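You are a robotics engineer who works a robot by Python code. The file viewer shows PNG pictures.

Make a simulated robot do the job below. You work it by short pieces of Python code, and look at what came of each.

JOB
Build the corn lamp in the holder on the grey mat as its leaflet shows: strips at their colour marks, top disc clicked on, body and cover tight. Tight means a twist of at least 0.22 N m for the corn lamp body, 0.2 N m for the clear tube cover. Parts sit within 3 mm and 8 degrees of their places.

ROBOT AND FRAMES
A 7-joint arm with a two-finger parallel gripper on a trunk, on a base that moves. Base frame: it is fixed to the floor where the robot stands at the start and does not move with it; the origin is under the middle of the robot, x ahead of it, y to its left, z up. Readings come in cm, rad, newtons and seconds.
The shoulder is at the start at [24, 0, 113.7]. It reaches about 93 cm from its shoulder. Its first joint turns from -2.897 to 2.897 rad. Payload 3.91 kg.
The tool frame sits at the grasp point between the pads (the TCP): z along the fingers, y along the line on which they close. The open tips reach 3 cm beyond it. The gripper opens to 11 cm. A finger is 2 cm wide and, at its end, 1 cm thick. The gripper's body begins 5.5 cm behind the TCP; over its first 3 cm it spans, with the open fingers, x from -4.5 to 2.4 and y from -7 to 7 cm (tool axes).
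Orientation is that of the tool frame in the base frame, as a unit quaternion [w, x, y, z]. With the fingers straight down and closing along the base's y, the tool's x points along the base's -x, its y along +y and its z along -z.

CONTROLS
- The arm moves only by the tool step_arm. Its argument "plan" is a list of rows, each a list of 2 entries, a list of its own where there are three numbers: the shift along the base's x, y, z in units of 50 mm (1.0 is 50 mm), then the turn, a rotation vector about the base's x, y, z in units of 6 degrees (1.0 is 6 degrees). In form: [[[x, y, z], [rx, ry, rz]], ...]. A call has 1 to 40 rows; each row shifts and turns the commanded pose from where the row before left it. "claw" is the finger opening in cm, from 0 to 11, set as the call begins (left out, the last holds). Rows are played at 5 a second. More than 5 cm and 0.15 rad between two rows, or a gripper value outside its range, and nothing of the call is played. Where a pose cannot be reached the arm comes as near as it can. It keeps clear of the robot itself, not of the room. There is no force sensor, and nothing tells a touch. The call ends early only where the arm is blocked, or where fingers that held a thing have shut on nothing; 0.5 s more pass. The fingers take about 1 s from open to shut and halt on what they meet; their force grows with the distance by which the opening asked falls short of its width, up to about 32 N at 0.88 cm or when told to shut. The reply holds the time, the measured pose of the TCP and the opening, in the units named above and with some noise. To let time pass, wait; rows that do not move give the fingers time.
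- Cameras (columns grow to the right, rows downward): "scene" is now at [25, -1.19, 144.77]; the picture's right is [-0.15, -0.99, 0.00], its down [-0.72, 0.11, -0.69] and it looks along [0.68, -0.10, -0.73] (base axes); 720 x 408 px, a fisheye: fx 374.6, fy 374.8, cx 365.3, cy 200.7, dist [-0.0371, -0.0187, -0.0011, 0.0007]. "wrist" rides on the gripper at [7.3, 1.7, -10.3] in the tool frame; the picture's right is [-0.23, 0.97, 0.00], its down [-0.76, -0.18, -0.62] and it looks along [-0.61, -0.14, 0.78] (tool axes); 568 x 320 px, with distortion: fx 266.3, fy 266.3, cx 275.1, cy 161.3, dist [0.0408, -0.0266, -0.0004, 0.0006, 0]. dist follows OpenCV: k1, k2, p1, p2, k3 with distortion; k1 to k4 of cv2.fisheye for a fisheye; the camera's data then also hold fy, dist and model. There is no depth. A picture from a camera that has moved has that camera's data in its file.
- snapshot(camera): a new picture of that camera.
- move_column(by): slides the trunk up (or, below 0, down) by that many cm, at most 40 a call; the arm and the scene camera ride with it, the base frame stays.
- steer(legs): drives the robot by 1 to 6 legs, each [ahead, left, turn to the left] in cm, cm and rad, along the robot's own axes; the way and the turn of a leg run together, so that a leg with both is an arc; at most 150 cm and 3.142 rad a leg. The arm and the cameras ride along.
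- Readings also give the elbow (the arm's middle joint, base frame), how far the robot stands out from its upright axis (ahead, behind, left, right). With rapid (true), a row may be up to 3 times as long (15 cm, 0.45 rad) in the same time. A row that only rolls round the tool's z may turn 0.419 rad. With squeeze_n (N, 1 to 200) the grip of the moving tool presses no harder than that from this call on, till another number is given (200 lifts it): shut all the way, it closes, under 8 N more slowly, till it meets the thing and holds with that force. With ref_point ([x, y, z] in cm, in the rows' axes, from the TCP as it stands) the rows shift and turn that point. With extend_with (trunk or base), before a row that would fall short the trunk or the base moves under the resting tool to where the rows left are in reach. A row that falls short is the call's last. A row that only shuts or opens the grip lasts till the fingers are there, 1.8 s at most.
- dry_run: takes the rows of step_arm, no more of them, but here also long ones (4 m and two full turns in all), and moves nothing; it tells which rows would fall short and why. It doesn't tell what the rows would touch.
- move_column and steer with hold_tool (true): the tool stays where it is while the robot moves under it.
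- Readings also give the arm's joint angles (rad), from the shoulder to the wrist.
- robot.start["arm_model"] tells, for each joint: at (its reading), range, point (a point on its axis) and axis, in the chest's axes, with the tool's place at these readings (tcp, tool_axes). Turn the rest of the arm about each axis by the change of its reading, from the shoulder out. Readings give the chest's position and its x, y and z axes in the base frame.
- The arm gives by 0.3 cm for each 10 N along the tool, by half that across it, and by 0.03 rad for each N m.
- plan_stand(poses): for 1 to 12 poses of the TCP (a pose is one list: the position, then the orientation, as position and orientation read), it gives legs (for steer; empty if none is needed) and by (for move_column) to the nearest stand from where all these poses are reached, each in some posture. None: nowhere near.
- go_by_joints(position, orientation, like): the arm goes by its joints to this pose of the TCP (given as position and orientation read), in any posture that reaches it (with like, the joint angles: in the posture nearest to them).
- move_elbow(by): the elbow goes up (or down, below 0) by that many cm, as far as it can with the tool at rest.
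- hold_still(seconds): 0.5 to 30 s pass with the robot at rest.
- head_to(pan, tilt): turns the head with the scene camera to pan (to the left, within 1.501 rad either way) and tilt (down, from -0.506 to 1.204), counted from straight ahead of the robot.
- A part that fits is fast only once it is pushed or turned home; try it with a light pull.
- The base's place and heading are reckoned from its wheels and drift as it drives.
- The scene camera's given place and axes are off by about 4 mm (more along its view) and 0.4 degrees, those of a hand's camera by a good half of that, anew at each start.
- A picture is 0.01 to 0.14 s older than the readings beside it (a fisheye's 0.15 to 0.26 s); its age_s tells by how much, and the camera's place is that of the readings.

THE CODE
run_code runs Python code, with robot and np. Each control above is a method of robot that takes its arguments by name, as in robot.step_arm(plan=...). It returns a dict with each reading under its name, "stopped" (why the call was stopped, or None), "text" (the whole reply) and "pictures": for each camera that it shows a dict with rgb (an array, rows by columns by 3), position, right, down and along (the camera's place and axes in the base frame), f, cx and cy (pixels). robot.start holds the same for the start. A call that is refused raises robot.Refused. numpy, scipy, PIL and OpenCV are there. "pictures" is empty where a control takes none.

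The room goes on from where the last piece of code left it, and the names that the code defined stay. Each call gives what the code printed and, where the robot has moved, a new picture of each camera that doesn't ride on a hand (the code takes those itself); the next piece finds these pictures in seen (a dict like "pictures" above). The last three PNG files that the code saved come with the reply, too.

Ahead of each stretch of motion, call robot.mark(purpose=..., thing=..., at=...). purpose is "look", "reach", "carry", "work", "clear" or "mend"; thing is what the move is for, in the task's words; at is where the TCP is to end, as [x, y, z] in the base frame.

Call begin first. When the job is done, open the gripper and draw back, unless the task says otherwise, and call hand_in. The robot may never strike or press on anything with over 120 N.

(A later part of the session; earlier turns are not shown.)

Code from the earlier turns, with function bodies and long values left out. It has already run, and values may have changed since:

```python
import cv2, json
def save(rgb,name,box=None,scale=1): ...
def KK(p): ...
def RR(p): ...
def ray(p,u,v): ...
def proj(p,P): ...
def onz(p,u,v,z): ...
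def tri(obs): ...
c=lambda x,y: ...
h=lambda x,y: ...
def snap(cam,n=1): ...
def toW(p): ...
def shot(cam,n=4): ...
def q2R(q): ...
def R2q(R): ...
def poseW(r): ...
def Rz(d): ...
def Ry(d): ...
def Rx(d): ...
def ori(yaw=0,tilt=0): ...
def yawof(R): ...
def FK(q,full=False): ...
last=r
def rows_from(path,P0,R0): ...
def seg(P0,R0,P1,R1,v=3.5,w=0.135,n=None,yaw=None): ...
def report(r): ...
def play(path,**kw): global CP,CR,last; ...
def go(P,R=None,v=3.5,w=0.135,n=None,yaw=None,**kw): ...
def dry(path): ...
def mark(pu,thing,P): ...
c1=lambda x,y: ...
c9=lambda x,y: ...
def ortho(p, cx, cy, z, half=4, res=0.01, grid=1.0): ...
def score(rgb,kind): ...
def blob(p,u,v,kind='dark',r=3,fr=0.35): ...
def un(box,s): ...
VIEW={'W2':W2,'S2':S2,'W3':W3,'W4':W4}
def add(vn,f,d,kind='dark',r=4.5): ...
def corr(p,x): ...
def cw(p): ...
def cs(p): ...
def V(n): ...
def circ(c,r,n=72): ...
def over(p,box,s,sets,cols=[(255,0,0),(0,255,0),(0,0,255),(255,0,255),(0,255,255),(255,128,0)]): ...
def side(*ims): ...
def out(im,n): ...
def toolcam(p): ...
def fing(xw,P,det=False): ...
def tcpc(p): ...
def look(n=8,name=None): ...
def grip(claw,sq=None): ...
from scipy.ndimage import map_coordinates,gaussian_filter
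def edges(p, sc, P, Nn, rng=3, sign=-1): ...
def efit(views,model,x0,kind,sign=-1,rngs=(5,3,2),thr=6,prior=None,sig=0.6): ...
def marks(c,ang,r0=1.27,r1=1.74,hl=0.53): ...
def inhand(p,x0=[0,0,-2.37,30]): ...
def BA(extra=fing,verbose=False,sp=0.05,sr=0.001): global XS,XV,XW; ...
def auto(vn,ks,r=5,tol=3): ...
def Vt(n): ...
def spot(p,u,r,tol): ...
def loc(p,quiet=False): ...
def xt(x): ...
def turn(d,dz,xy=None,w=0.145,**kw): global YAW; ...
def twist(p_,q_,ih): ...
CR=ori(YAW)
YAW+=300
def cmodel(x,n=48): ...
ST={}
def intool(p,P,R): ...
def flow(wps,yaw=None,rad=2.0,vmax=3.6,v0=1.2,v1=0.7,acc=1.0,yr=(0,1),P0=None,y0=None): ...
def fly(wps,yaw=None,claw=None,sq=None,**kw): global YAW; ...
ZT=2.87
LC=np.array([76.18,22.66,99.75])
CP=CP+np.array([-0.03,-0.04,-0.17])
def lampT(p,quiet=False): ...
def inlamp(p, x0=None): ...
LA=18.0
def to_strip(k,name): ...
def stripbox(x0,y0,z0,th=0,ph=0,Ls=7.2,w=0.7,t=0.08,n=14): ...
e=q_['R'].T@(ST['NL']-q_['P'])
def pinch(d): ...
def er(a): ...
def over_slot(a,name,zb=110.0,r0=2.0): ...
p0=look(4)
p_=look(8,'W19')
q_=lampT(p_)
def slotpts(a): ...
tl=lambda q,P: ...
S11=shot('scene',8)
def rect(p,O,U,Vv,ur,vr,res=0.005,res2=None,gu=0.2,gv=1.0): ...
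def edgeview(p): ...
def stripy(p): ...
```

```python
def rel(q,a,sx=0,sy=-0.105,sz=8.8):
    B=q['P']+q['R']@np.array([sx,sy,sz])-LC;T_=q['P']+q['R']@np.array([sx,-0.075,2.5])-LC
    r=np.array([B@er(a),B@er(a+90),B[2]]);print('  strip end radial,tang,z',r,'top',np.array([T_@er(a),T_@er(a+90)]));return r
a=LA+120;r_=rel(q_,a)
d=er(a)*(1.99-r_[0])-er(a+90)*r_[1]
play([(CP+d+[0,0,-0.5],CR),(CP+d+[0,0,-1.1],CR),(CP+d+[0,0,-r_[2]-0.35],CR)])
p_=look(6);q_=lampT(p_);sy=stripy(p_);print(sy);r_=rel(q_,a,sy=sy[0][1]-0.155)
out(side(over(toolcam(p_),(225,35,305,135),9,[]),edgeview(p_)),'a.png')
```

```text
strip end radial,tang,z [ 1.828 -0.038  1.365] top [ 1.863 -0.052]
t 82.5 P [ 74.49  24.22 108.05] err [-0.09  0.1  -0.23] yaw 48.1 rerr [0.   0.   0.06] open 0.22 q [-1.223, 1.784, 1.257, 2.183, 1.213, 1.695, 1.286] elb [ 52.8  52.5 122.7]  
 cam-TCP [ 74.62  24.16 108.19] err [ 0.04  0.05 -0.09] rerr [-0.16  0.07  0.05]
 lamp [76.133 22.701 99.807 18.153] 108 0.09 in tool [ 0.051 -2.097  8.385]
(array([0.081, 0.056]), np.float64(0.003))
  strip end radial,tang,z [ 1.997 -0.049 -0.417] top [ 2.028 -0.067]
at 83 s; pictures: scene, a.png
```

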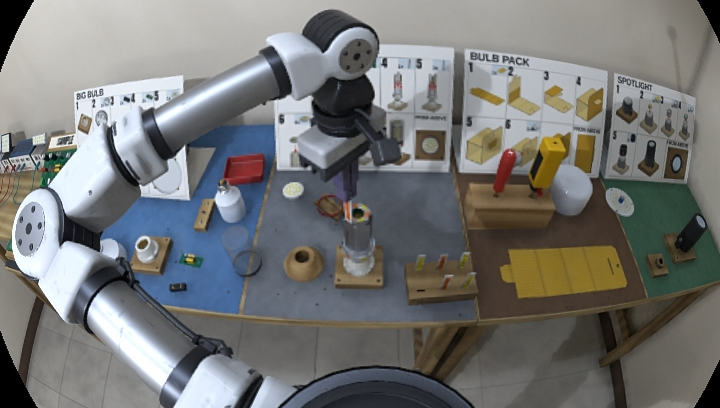

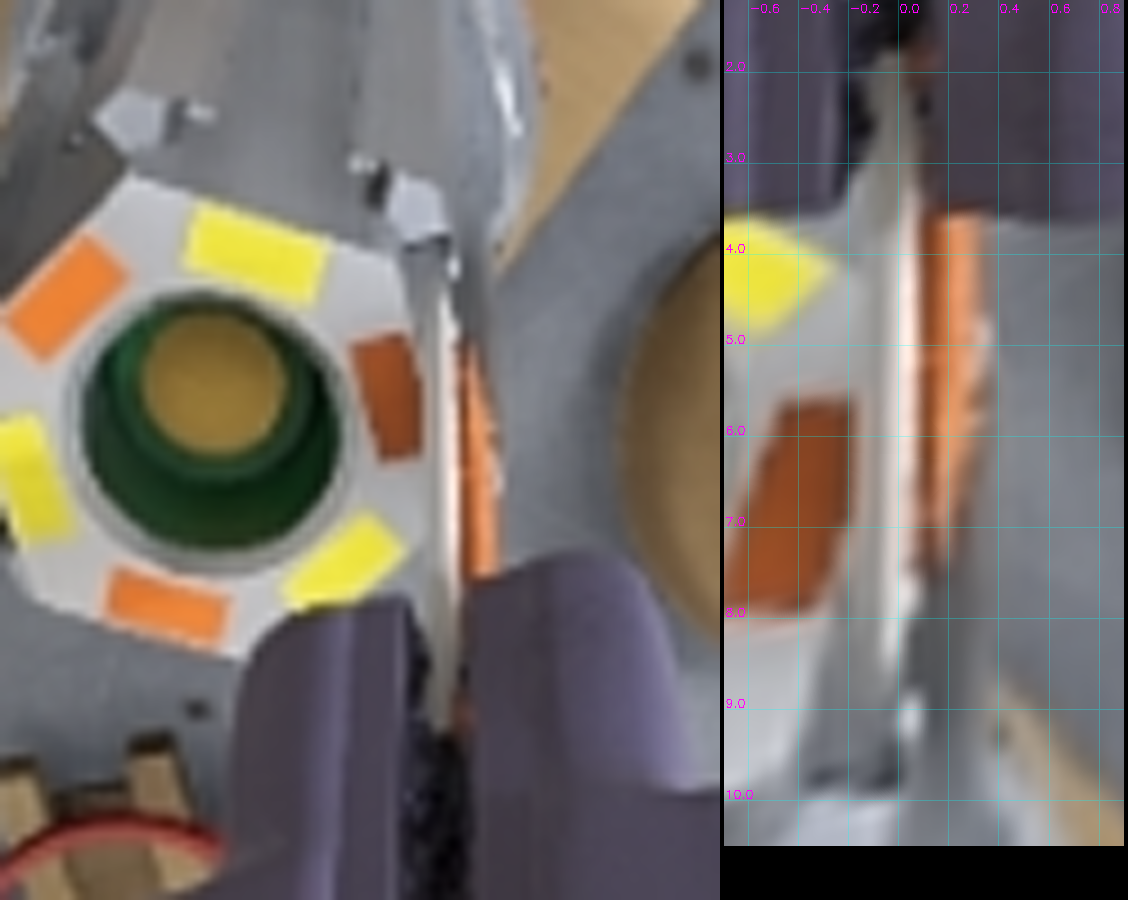

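```python
def striptop(p):
    tc=toolcam(p);sc=gaussian_filter(p['rgb'].astype(float).mean(2),0.5);zs=np.arange(0.3,3.0,0.01)
    uv=proj(tc,[[.7,-0.04,z] for z in zs]);v=map_coordinates(sc,[uv[:,1],uv[:,0]],order=3);return round(float(zs[np.gradient(np.log(v+15)).argmax()]),2)
z0=striptop(p_);print('top',z0)
d=er(a)*(1.93-r_[0])-er(a+90)*r_[1]
play([(CP+d+[0,0,-z],CR) for z in (0.15,0.45,0.8,1.3)])
p_=look(4);q_=lampT(p_);sy=stripy(p_);print(sy,striptop(p_),q_['P']-CP);r_=rel(q_,a,sy=sy[0][1]-0.155)
im1=over(toolcam(p_),(225,35,305,135),8,[])
if abs(striptop(p_)-z0)<0.12 and q_['P'][2]-CP[2]<0.12:
    T=CP.copy();T[2]=LC[2]+ZT+0.2
    fly([T],v0=0.8,vmax=1.1,v1=0.6)
    p_=look(4);q_=lampT(p_);print(striptop(p_),q_['P']-CP)
out(side(im1,over(toolcam(p_),(215,35,305,150),8,[])),'a.png')
S11=shot('scene',6);save(S11['rgb'],'b.png',(325,180,395,265),10)
```

```text
top 1.71
t 83.7 P [ 74.61  24.05 106.87] err [ 0.01  0.01 -0.11] yaw 48.1 rerr [0.   0.   0.06] open 0.22 q [-1.222, 1.77, 1.285, 2.197, 1.239, 1.679, 1.279] elb [ 53.1  52.6 122.5]  
 cam-TCP [ 74.45  24.03 107.04] err [-0.15 -0.    0.05] rerr [-0.1   0.04  0.15]
 lamp [75.961 22.703 99.899 18.235] 88 0.03 in tool [-0.029 -2.009  7.141]
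(array([0.085, 0.045]), np.float64(0.005)) 1.71 [ 0.074 -0.045 -0.095]
  strip end radial,tang,z [ 1.898  0.036 -1.661] top [1.937 0.025]
t 85.1 P [ 74.56  23.99 102.86] err [-0.04 -0.05  0.04] yaw 48.1 rerr [0.   0.   0.06] open 0.22 q [-1.225, 1.723, 1.375, 2.236, 1.33, 1.627, 1.269] elb [ 53.2  53.3 120.7]  
 cam-TCP [ 74.55  23.99 102.8 ] err [-0.05 -0.05 -0.02] rerr [-0.    0.03  0.05]
 lamp [76.008 22.659 99.786 18.086] 64 0.1 in tool [ 0.011 -1.979  3.01 ]
1.71 [ 0.121 -0.046 -0.059]
at 85 s; pictures: scene, a.png, b.png
```

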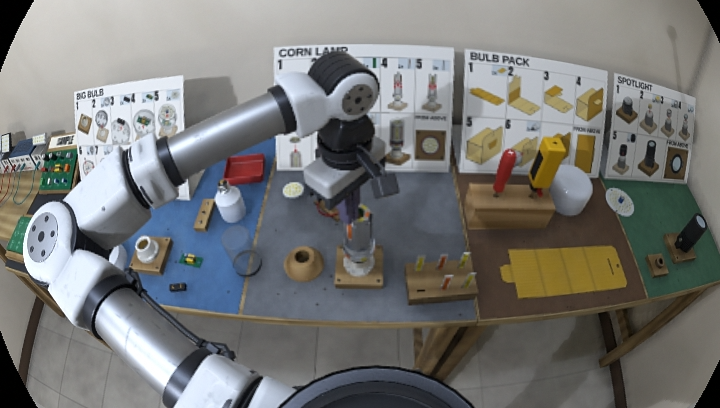

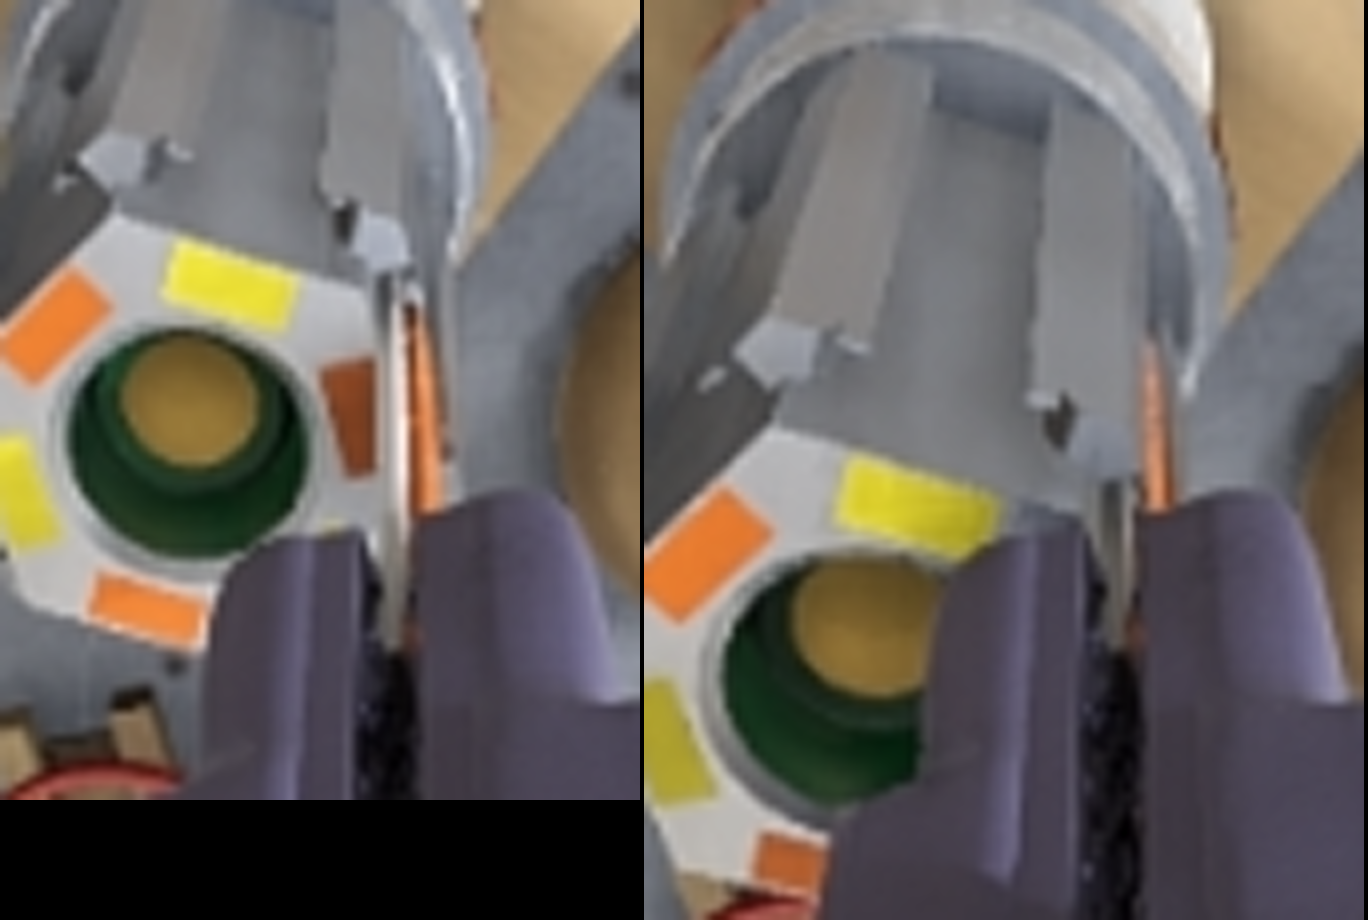

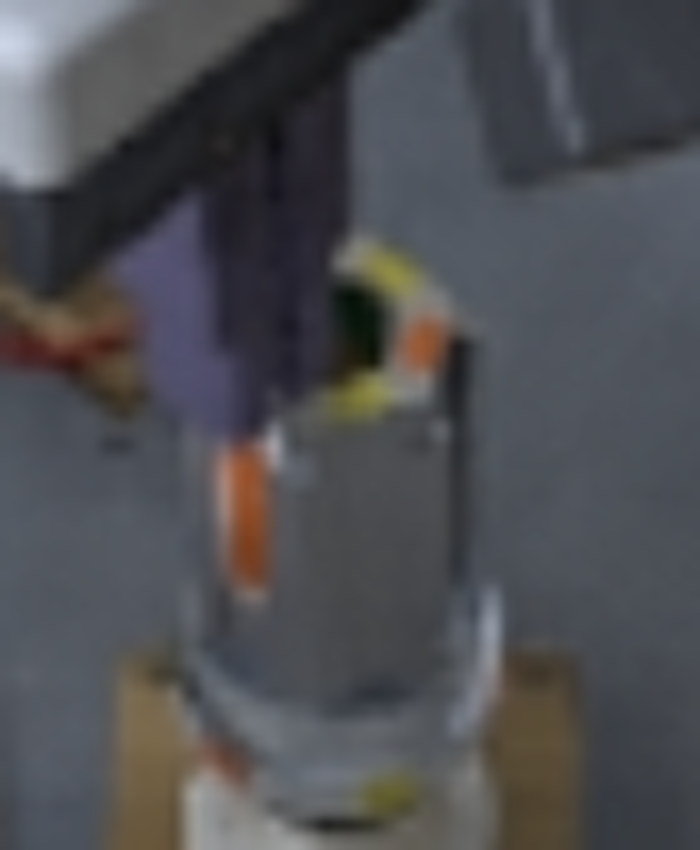

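```python
mark('clear','orange strip',CP)
grip(1.8,200)
p_=look(6,'W20');q_=lampT(p_)
def seated(a,dz=0): return stripbox(0,1.92,dz,Ls=7.0)@ori(a-90).T+LC
S11=shot('scene',6)
out(side(over(q_,(215,35,305,150),8,[]),over(cs(S11),(325,180,395,265),10,[seated(a,0.3)])),'a.png')
def faceview(q,a): return rect(q,LC+er(a+90)*0.7,er(a),[0,0,-1],(1.0,2.8),(-2.5,3),0.005,0.008,gv=0.5)
out(faceview(q_,a),'b.png')
```

```text
t 85.8 P [ 74.56  23.99 102.85] err [-0.04 -0.05  0.03] yaw 48.1 rerr [0.   0.   0.06] open 1.79 q [-1.223, 1.723, 1.375, 2.236, 1.33, 1.627, 1.269] elb [ 53.2  53.3 120.7]  
 cam-TCP [ 74.55  23.99 102.79] err [-0.05 -0.05 -0.03] rerr [-0.    0.03  0.05]
 lamp [75.997 22.658 99.807 17.978] 78 0.01 in tool [ 0.019 -1.971  2.979]
at 86 s; pictures: scene, a.png, b.png
```

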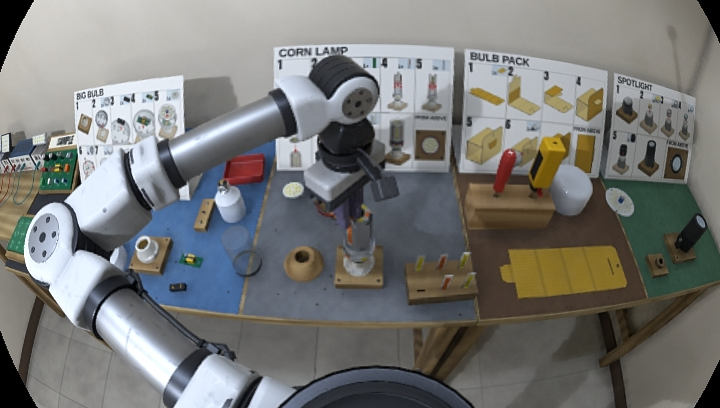

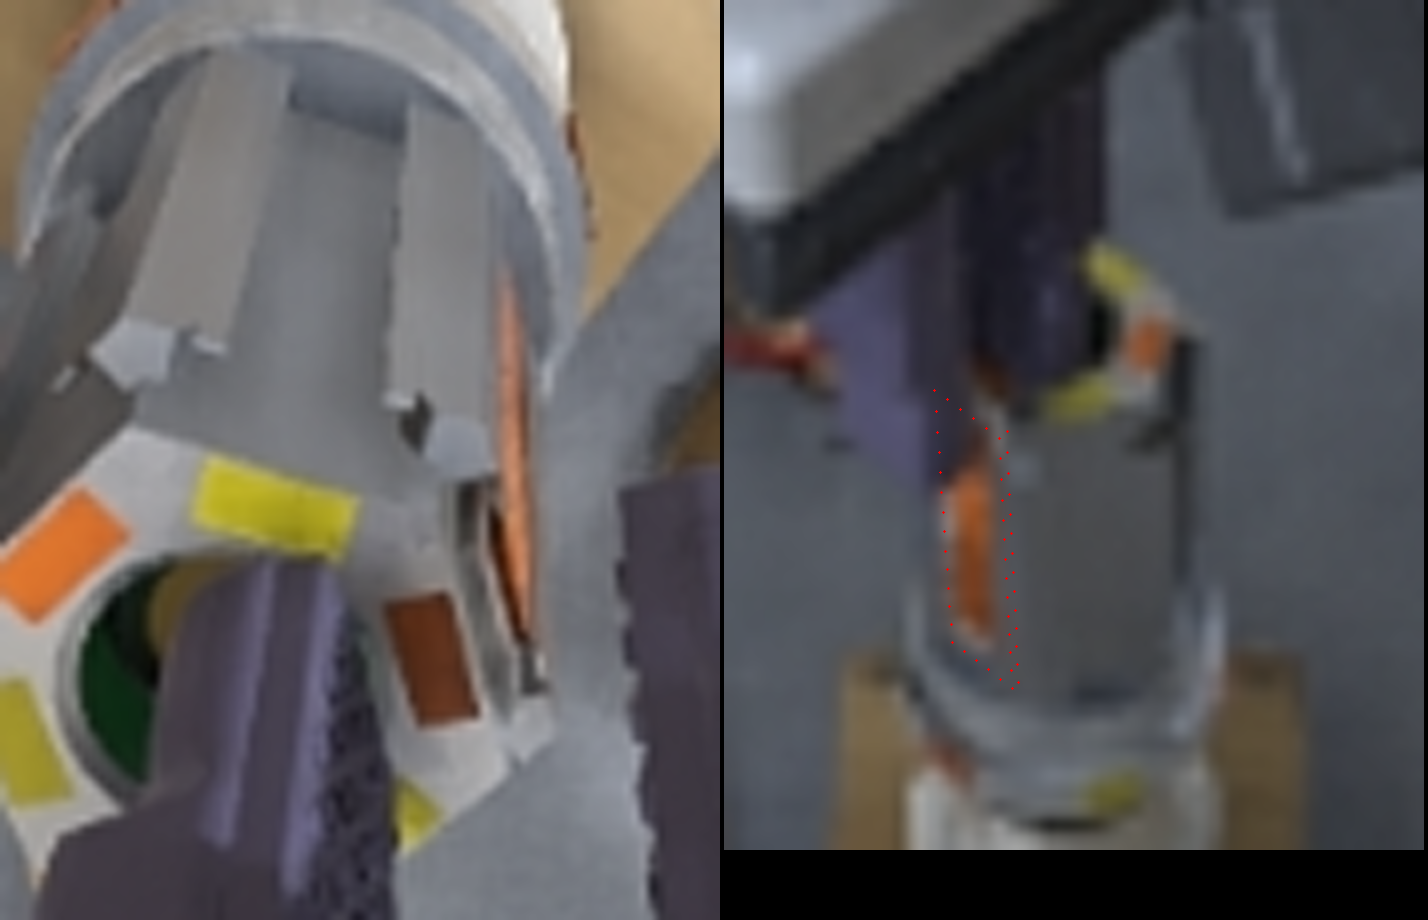

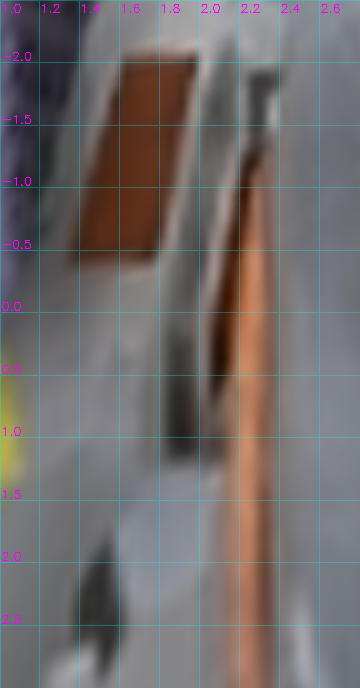

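```python
LA=18.1
def fetch(k,name,a):
    T=np.array([ST[k][0]+0.04,ST[k][1]+0.06,90.37-1.12+ZT])
    mark('reach',name,T)
    fly([[CP[0],CP[1],104.4],[T[0],T[1],101.5],T],yaw=93.2,yr=(0.03,0.72),rad=[1.2,4],claw=1.8,sq=200)
    p=look(5);q=loc(p);e=q['R'].T@(ST[k]-q['P']);print(' strip in tool',e)
    im0=over(toolcam(p),(245,60,305,150),6,[stripbox(*e,Ls=5.37)])
    assert abs(e[0])<0.25 and abs(e[1])<0.25
    pinch([e[0] if abs(e[0])>0.1 else 0,0,0])
    assert 0.08<last['opening']<0.35
    p0=look(4)
    over_slot(a,name,zb=109.3,r0=2.12)
    p=look(8);q=lampT(p);sy=stripy(p);print(q['P']-CP,sy,'top',striptop(p));r=rel(q,a,sy=sy[0][1]-0.155)
    out(side(im0,over(toolcam(p),(215,0,305,135),6.5,[]),edgeview(p)),'a.png')
    S=shot('scene',6);out(side(over(cs(S),(330,170,390,255),9,[]),over(cs(S),(330,170,390,255),9,[stripbox(0,-.09,1.75,Ls=7)@q['R'].T+q['P']])),'b.png')
    return p,q,r
a=LA+240
p_,q_,r_=fetch('NM','orange strip',a)
```

```text
t 88.4 P [69.66  7.25 92.05] err [-0.2   0.03 -0.07] yaw 93.4 rerr [-0.13  0.22  0.22] open 1.79 q [-0.74, 1.801, 1.723, 2.337, 1.503, 1.3, -0.056] elb [ 65.9  42.1 121.9]  
 cam-TCP [69.95  7.15 92.17] err [ 0.09 -0.06  0.05] rerr [-0.08  0.21  0.12]
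 loc ['m7'] res 0.05 TCP [69.9   7.26 92.21] err [0.03 0.04 0.09] rerr [-0.05  0.23  0.12]
 strip in tool [0.096 0.072 1.862]
t 90.5 P [69.68  7.26 92.05] err [-0.18  0.04 -0.07] yaw 93.3 rerr [0.   0.   0.12] open 0.19 q [-0.74, 1.803, 1.723, 2.337, 1.504, 1.3, -0.058] elb [ 65.9  42.1 121.9]  
 cam-TCP [69.97  7.15 92.17] err [ 0.11 -0.06  0.05] rerr [-0.08  0.1   0.12]
t 93.9 P [ 75.68  20.71 109.22] err [-0.09  0.08 -0.08] yaw 167.9 rerr [ 0.35 -0.08 -0.21] open 0.19 q [-1.138, 1.887, 1.288, 2.136, 1.155, 1.63, -0.846] elb [ 55.1  50.1 126.5]  
 cam-TCP [ 75.82  20.7  109.28] err [ 0.05  0.07 -0.02] rerr [ 0.14  0.1  -0.21]
 lamp [76.239 22.677 99.832 18.16 ] 104 0.09 in tool [ 0.017 -2.004  9.452]
[-0.014  0.055 -0.102] (array([ 0.079, -0.041]), np.float64(0.007)) top 1.87
  strip end radial,tang,z [ 1.809 -0.023  0.648] top [ 1.943 -0.009]
at 94 s; pictures: scene, a.png, b.png
```

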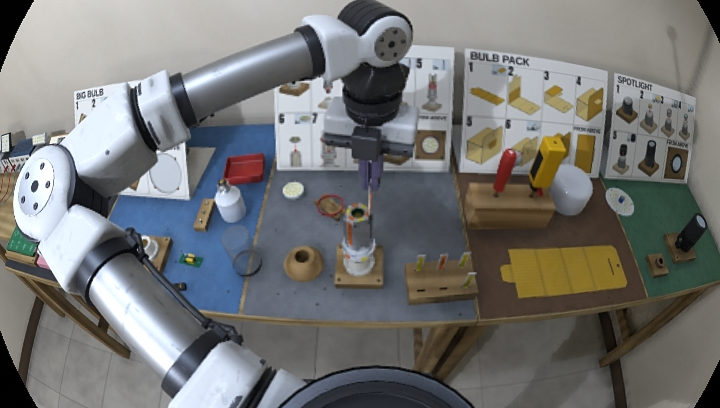

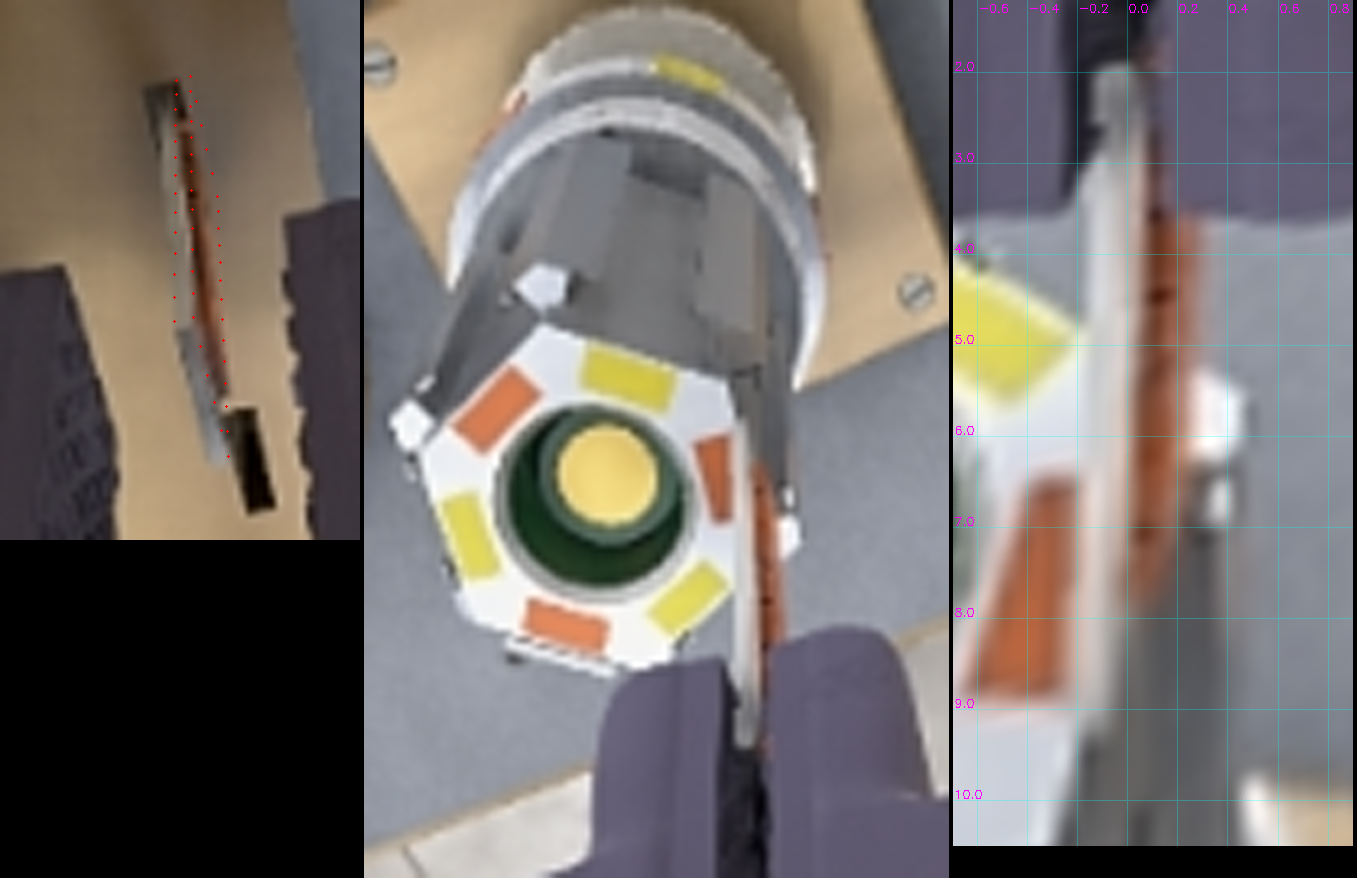

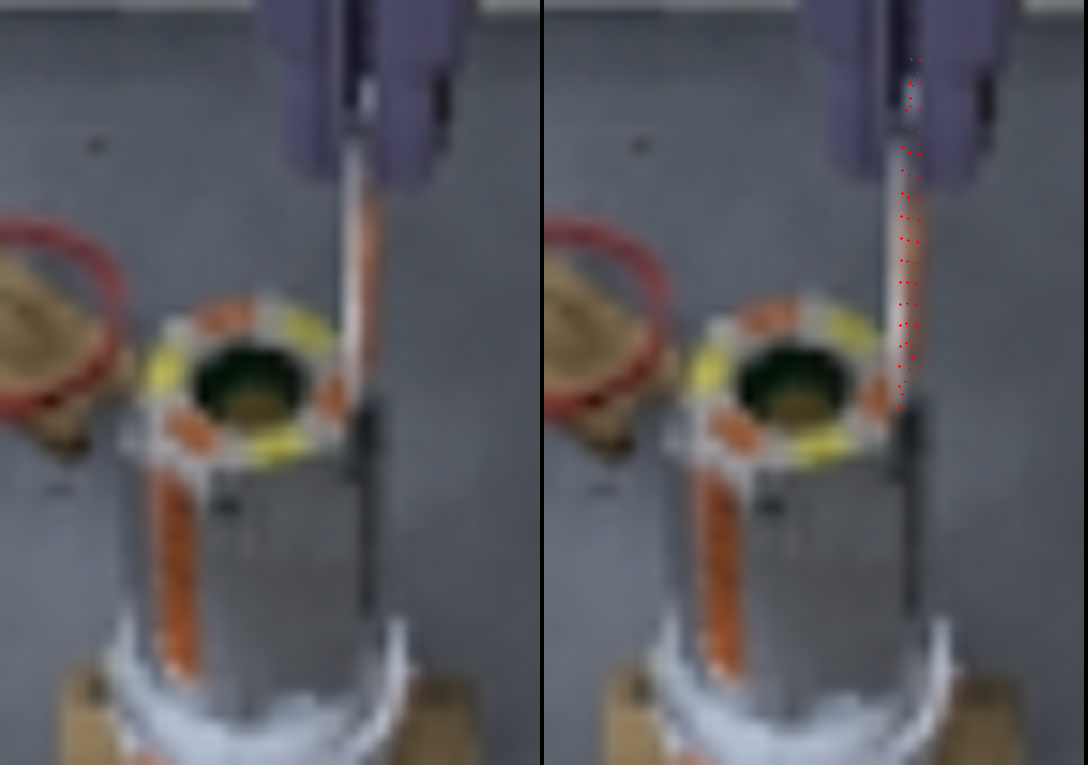

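```python
def ledend(p):
    tc=toolcam(p);f=p['rgb'].astype(float);sc=gaussian_filter(f[...,0]-f[...,2],0.5);sy=stripy(p)[0];zs=np.arange(6.3,9.0,0.01)
    uv=proj(tc,[[.7,np.interp(z,[3,8.9],sy)+0.05,z] for z in zs]);v=map_coordinates(sc,[uv[:,1],uv[:,0]],order=3);return round(float(zs[np.gradient(v).argmin()]),2)
print(ledend(VIEW['W19']),ledend(p_))
LE0=ledend(VIEW['W19'])
def insert(p,q,a,name,sx):
    sy=stripy(p)[0];z0=striptop(p);r=rel(q,a,sx=sx,sy=sy[1]-0.155)
    lean=(sy[0]-sy[1]-0.01)+(q['R']@[0,0,-5.9])@er(a)
    P=lambda rad,z:(CP+er(a)*(rad-r[0])-er(a+90)*r[1]+[0,0,z-r[2]],CR)
    play([P(2.01,0.3),P(2.0,-0.1),P(1.95,-0.5),P(1.935,-0.85),P(1.935,-1.25),P(1.935,-1.7)])
    p=look(4);q=lampT(p);sy=stripy(p)[0];print(sy,striptop(p),q['P']-CP);r=rel(q,a,sx=sx,sy=sy[1]-0.155)
    im1=over(toolcam(p),(225,35,305,135),7,[])
    if abs(striptop(p)-z0)>0.14 or q['P'][2]-CP[2]>0.14 or not 1.8<r[0]<2.06:
        out(side(im1,edgeview(p)),'a.png');print('CHECK');return p,q,False
    T=CP-er(a)*lean*0.6;T[2]=LC[2]+ZT+0.22
    fly([T],v0=0.8,vmax=1.2,v1=0.6)
    p=look(4);q=lampT(p);print(striptop(p),q['P']-CP)
    if abs(striptop(p)-z0)>0.2 or q['P'][2]-CP[2]>0.2:
        out(side(im1,over(toolcam(p),(215,35,305,150),7,[])),'a.png');print('CHECK2');return p,q,False
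    mark('clear',name,CP)
    grip(1.8,200)
    p=look(6);q=lampT(p);S=shot('scene',6)
    out(side(im1,over(q,(215,35,305,150),7,[]),faceview(q,a)),'a.png');out(over(cs(S),(325,180,395,265),9,[]),'b.png')
    return p,q,True
p_,q_,ok=insert(p_,q_,a,'orange strip',0.11);VIEW['W21']=p_
```

```text
7.49 7.86
  strip end radial,tang,z [1.81  0.087 0.648] top [1.944 0.101]
t 95.4 P [ 75.48  20.61 106.93] err [-0.18  0.09 -0.02] yaw 167.9 rerr [ 0.35 -0.08 -0.21] open 0.19 q [-1.134, 1.866, 1.335, 2.168, 1.199, 1.595, -0.862] elb [ 55.5  50.5 125.4]  
 cam-TCP [ 75.69  20.67 106.88] err [ 0.03  0.15 -0.07] rerr [ 0.28 -0.05 -0.35]
 lamp [76.231 22.808 99.709 17.941] 93 0.09 in tool [ 0.074 -2.164  7.182]
[ 0.055 -0.119] 1.87 [-0.019  0.005 -0.031]
  strip end radial,tang,z [ 1.883  0.025 -1.628] top [2.113 0.024]
t 96.5 P [ 75.45  20.67 102.77] err [-0.23  0.08 -0.07] yaw 167.9 rerr [ 0.35 -0.08 -0.21] open 0.19 q [-1.131, 1.824, 1.426, 2.206, 1.285, 1.539, -0.876] elb [ 56.   50.9 123.5]  
 cam-TCP [ 75.73  20.65 102.92] err [0.05 0.06 0.08] rerr [ 0.24 -0.14 -0.22]
 lamp [76.246 22.631 99.728 18.031] 65 0.02 in tool [ 0.088 -2.03   3.198]
1.86 [-0.017  0.088  0.098]
t 97.3 P [ 75.6   20.54 102.8 ] err [-0.08 -0.06 -0.04] yaw 167.9 rerr [ 0.23  0.02 -0.21] open 1.81 q [-1.131, 1.822, 1.428, 2.206, 1.286, 1.536, -0.878] elb [ 55.9  50.9 123.8]  
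 cam-TCP [ 75.63  20.56 102.78] err [-0.05 -0.03 -0.06] rerr [ 0.13 -0.11 -0.32]
 lamp [76.167 22.676 99.767 18.015] 75 0.1 in tool [ 0.074 -2.172  3.023]
at 97 s; pictures: scene, a.png, b.png
```

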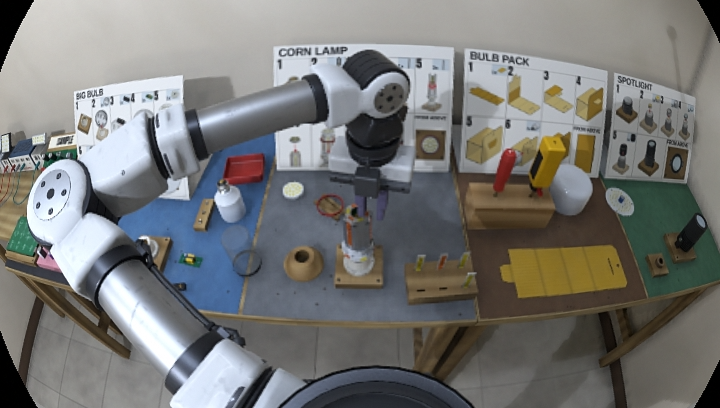

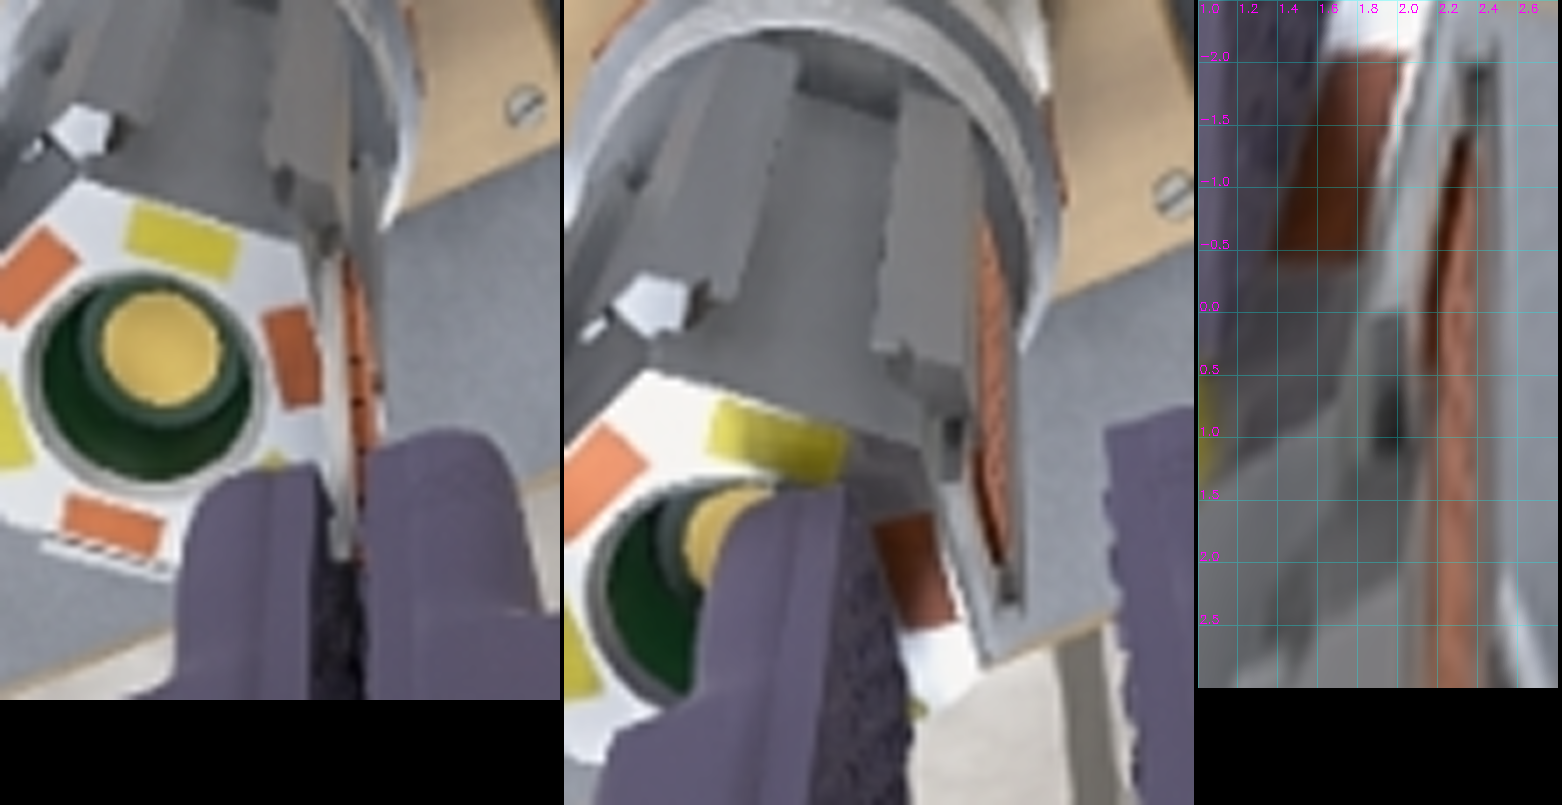

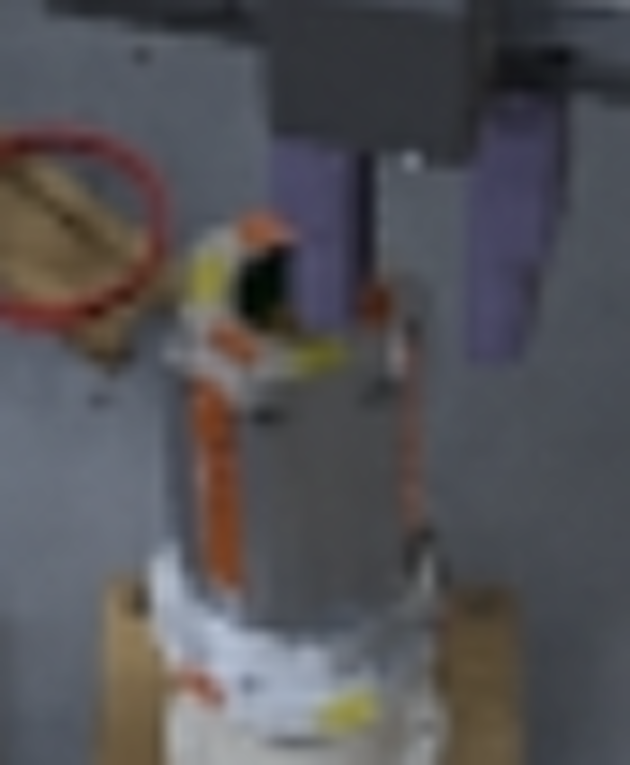

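```python
a=LA
p_,q_,r_=fetch('FM','orange strip',a);print('led',ledend(p_)-LE0);VIEW['W22']=p_
def frontview(q,a,r=1.8): return rect(q,LC+er(a)*r,er(a+90),[0,0,-1],(-1.3,1.3),(-0.8,9.5),0.01,0.011,gu=0.5,gv=0.5)
out(side(frontview(lampT(VIEW['W20'],True),LA+180),frontview(lampT(VIEW['W21'],True),LA+300),frontview(lampT(VIEW['W17'],True),LA+240),frontview(q_,LA+60),frontview(q_,LA+120,2.0)),'c.png')
```

```text
t 100.5 P [74.21  7.43 92.04] err [-0.05 -0.03 -0.08] yaw 93.2 rerr [-0.1   0.06 -0.04] open 1.81 q [-0.745, 1.628, 1.646, 2.208, 1.569, 1.477, 0.056] elb [ 66.7  42.9 116.1]  
 cam-TCP [74.3   7.38 92.1 ] err [ 0.04 -0.09 -0.02] rerr [0.03 0.   0.06]
 loc [] res 0.00 TCP [74.3   7.38 92.1 ] err [ 0.04 -0.09 -0.02] rerr [0.03 0.   0.06]
 strip in tool [-0.033  0.078  1.744]
t 102.5 P [74.21  7.43 92.04] err [-0.05 -0.03 -0.08] yaw 93.2 rerr [-0.1   0.06 -0.04] open 0.19 q [-0.745, 1.628, 1.646, 2.208, 1.569, 1.477, 0.054] elb [ 66.7  42.9 116.1]  
 cam-TCP [74.3   7.37 92.11] err [ 0.04 -0.09 -0.01] rerr [ 0.02 -0.01  0.07]
Traceback (most recent call last):
  File "code45", line 3, in <module>
    p_,q_,r_=fetch('FM','orange strip',a);print('led',ledend(p_)-LE0);VIEW['W22']=p_
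             ~~~~~^^^^^^^^^^^^^^^^^^^^^^^
  File "code43", line 13, in fetch
    over_slot(a,name,zb=109.3,r0=2.12)
    ~~~~~~~~~^^^^^^^^^^^^^^^^^^^^^^^^^
  File "code38", line 12, in over_slot
    fly([[CP[0],CP[1],T[2]+1.0],T+u*1.5+[0,0,0.5],T],yaw=a-90,rad=[6,1.2],yr=(0.27,0.97),v0=0.7)
    ~~~^^^^^^^^^^^^^^^^^^^^^^^^^^^^^^^^^^^^^^^^^^^^^^^^^^^^^^^^^^^^^^^^^^^^^^^^^^^^^^^^^^^^^^^^^
  File "code31", line 22, in fly
    assert t_.startswith('every'),t_
           ~~~~~~~~~~~~~^^^^^^^^^
AssertionError: would fall short: row 23, 24, 25 (row 23: joint 6, 7 at its end (1 is at the shoulder); short by 0.8 cm and 0.105 rad; another posture of the arm reaches the last pose; with extend_with the robot looks for a place from which the rows are in reach)
at 103 s; pictures: scene
```

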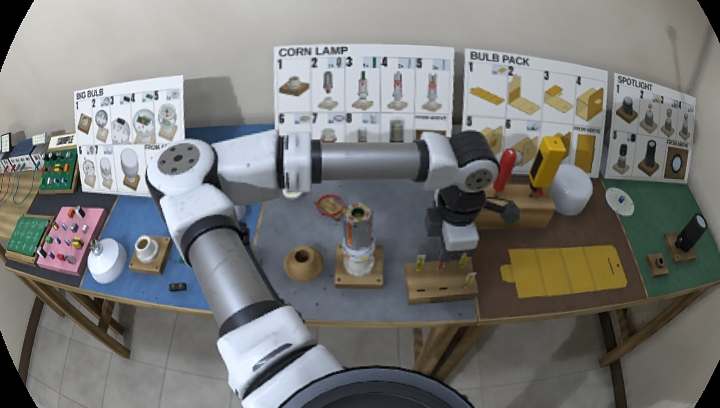

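```python
def carry_path(a,zb=109.3,r0=2.12,ease=1.5):
    T=LC+er(a)*r0+[0.03,0.04,0];T[2]=zb
    u=(CP-T)*[1,1,0];u/=np.linalg.norm(u)
    first=[(CP+[0,0,z],CR) for z in (0.9,2.5,4.8)]
    D=np.array([first[-1][0]]+[P for P,R in flow([[CP[0],CP[1],T[2]+1.0],T+u*1.5+[0,0,0.5],T],rad=[7,1.2],vmax=.05,P0=first[-1][0])])
    dy=a-90-YAW;n=int(np.ceil(abs(np.radians(dy))/0.147))
    o=[]
    for k in range(1,n+1):
        s=1-(1-k/n)**ease;o.append((np.array([np.interp(s,np.linspace(0,1,len(D)),D[:,j]) for j in range(3)]),ori(YAW+dy*k/n)))
    return first+o
for ease in (1.3,1.6,2.0):
    print(ease,dry(carry_path(a,ease=ease))['text'])
```

```text
1.3 would fall short: row 22, 23 (row 22: joint 6, 7 at its end (1 is at the shoulder); short by 0.8 cm and 0.14 rad; another posture of the arm reaches the last pose; with extend_with the robot looks for a place from which the rows are in reach)
1.6 would fall short: row 22, 23 (row 22: joint 6, 7 at its end (1 is at the shoulder); short by 0.6 cm and 0.157 rad; another posture of the arm reaches the last pose; with extend_with the robot looks for a place from which the rows are in reach)
2.0 would fall short: row 22, 23 (row 22: joint 6, 7 at its end (1 is at the shoulder); short by 0.3 cm and 0.14 rad; another posture of the arm reaches the last pose; with extend_with the robot looks for a place from which the rows are in reach)
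at 103 s; pictures: scene
```

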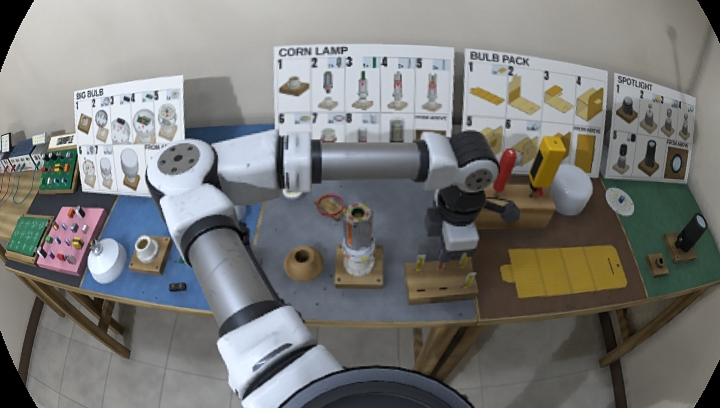

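```python
pth=carry_path(a,ease=1.6);print(len(pth),YAW,a)
for i,(P,R) in enumerate(pth): print(i+1,P.round(1),round(yawof(R)%360,1))
for n in (19,20,21,22,23,24,25,27): print(n,dry(pth[:n])['text'][:170])
```

```text
23 93.2 18.1
1 [74.3  7.5 93. ] 93.2
2 [74.3  7.5 94.6] 93.2
3 [74.3  7.5 96.9] 93.2
4 [74.3  7.5 99.1] 84.9
5 [ 74.3   7.5 101.1] 76.7
6 [ 74.3   7.5 103.1] 68.4
7 [ 74.3   7.6 105. ] 60.2
8 [ 74.4   8.1 106.8] 51.9
9 [ 74.6   9.  108.3] 43.7
10 [ 75.   10.3 109.3] 35.4
11 [ 75.3  11.8 109.9] 27.2
12 [ 75.7  13.3 110.1] 18.9
13 [ 76.1  14.8 110. ] 10.6
14 [ 76.4  16.1 110. ] 2.4
15 [ 76.7  17.4 110. ] 354.1
16 [ 77.   18.5 109.9] 345.9
17 [ 77.3  19.6 109.9] 337.6
18 [ 77.5  20.6 109.8] 329.4
19 [ 77.7  21.4 109.8] 321.1
20 [ 77.9  22.1 109.7] 312.9
21 [ 78.1  22.7 109.5] 304.6
22 [ 78.2  23.2 109.4] 296.4
23 [ 78.2  23.4 109.3] 288.1
19 every row is in reach
20 every row is in reach
21 every row is in reach
22 would fall short: row 22 (row 22: joint 6, 7 at its end (1 is at the shoulder); short by 0.6 cm and 0.157 rad; another posture of the arm reaches the last pose; with exte
23 would fall short: row 22, 23 (row 22: joint 6, 7 at its end (1 is at the shoulder); short by 0.6 cm and 0.157 rad; another posture of the arm reaches the last pose; with 
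24 would fall short: row 22, 23 (row 22: joint 6, 7 at its end (1 is at the shoulder); short by 0.6 cm and 0.157 rad; another posture of the arm reaches the last pose; with 
25 would fall short: row 22, 23 (row 22: joint 6, 7 at its end (1 is at the shoulder); short by 0.6 cm and 0.157 rad; another posture of the arm reaches the last pose; with 
27 would fall short: row 22, 23 (row 22: joint 6, 7 at its end (1 is at the shoulder); short by 0.6 cm and 0.157 rad; another posture of the arm reaches the last pose; with
at 103 s; pictures: scene
```

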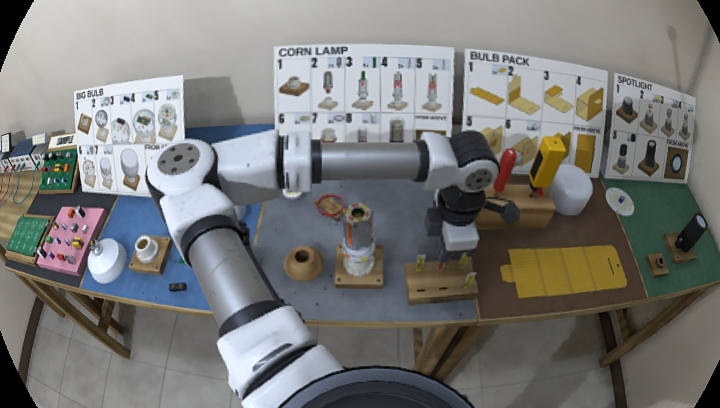

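```python
a=LA+360
pth=carry_path(a,ease=1.6);t_=dry(pth)['text'];print(len(pth),t_);assert t_.startswith('every')
E=pth[-1][0].copy();E[2]=102.8;mark('carry','orange strip',E)
play(pth);YAW=a-90
def frontview(q,a,r=1.8): return rect(q,LC+er(a)*r,er(a+90),[0,0,-1],(-1.3,1.3),(-0.8,9.5),0.01,0.011,gu=0.5,gv=0.5)
p_=look(8,'W22');q_=lampT(p_);sy=stripy(p_);print(q_['P']-CP,sy,'top',striptop(p_),'led',ledend(p_)-LE0);r_=rel(q_,a,sy=sy[0][1]-0.155)
out(side(over(toolcam(p_),(215,0,305,135),6.5,[]),edgeview(p_)),'a.png')
out(side(frontview(lampT(VIEW['W20'],True),LA+180),frontview(lampT(VIEW['W21'],True),LA+300),frontview(lampT(VIEW['W17'],True),LA+240),frontview(q_,LA+60),frontview(q_,LA+120,2.0)),'c.png')
```

```text
27 every row is in reach
t 108.3 P [ 78.06  23.37 109.28] err [-0.16  0.01 -0.02] yaw -71.9 rerr [ 0.    0.   -0.03] open 0.19 q [-1.171, 1.934, 1.349, 2.058, 1.147, 1.588, -2.819] elb [ 54.   50.3 127.5]  
 cam-TCP [ 78.15  23.3  109.23] err [-0.07 -0.06 -0.07] rerr [ 0.03  0.09 -0.01]
 lamp [76.134 22.701 99.752 18.185] 108 0.1 in tool [ 0.045 -2.093  9.476]
[-0.026 -0.097 -0.077] (array([0.09 , 0.001]), np.float64(0.008)) top 1.71 led 0.16000000000000014
  strip end radial,tang,z [ 1.94  -0.046  0.674] top [ 2.028 -0.053]
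at 108 s; pictures: scene, a.png, c.png
```

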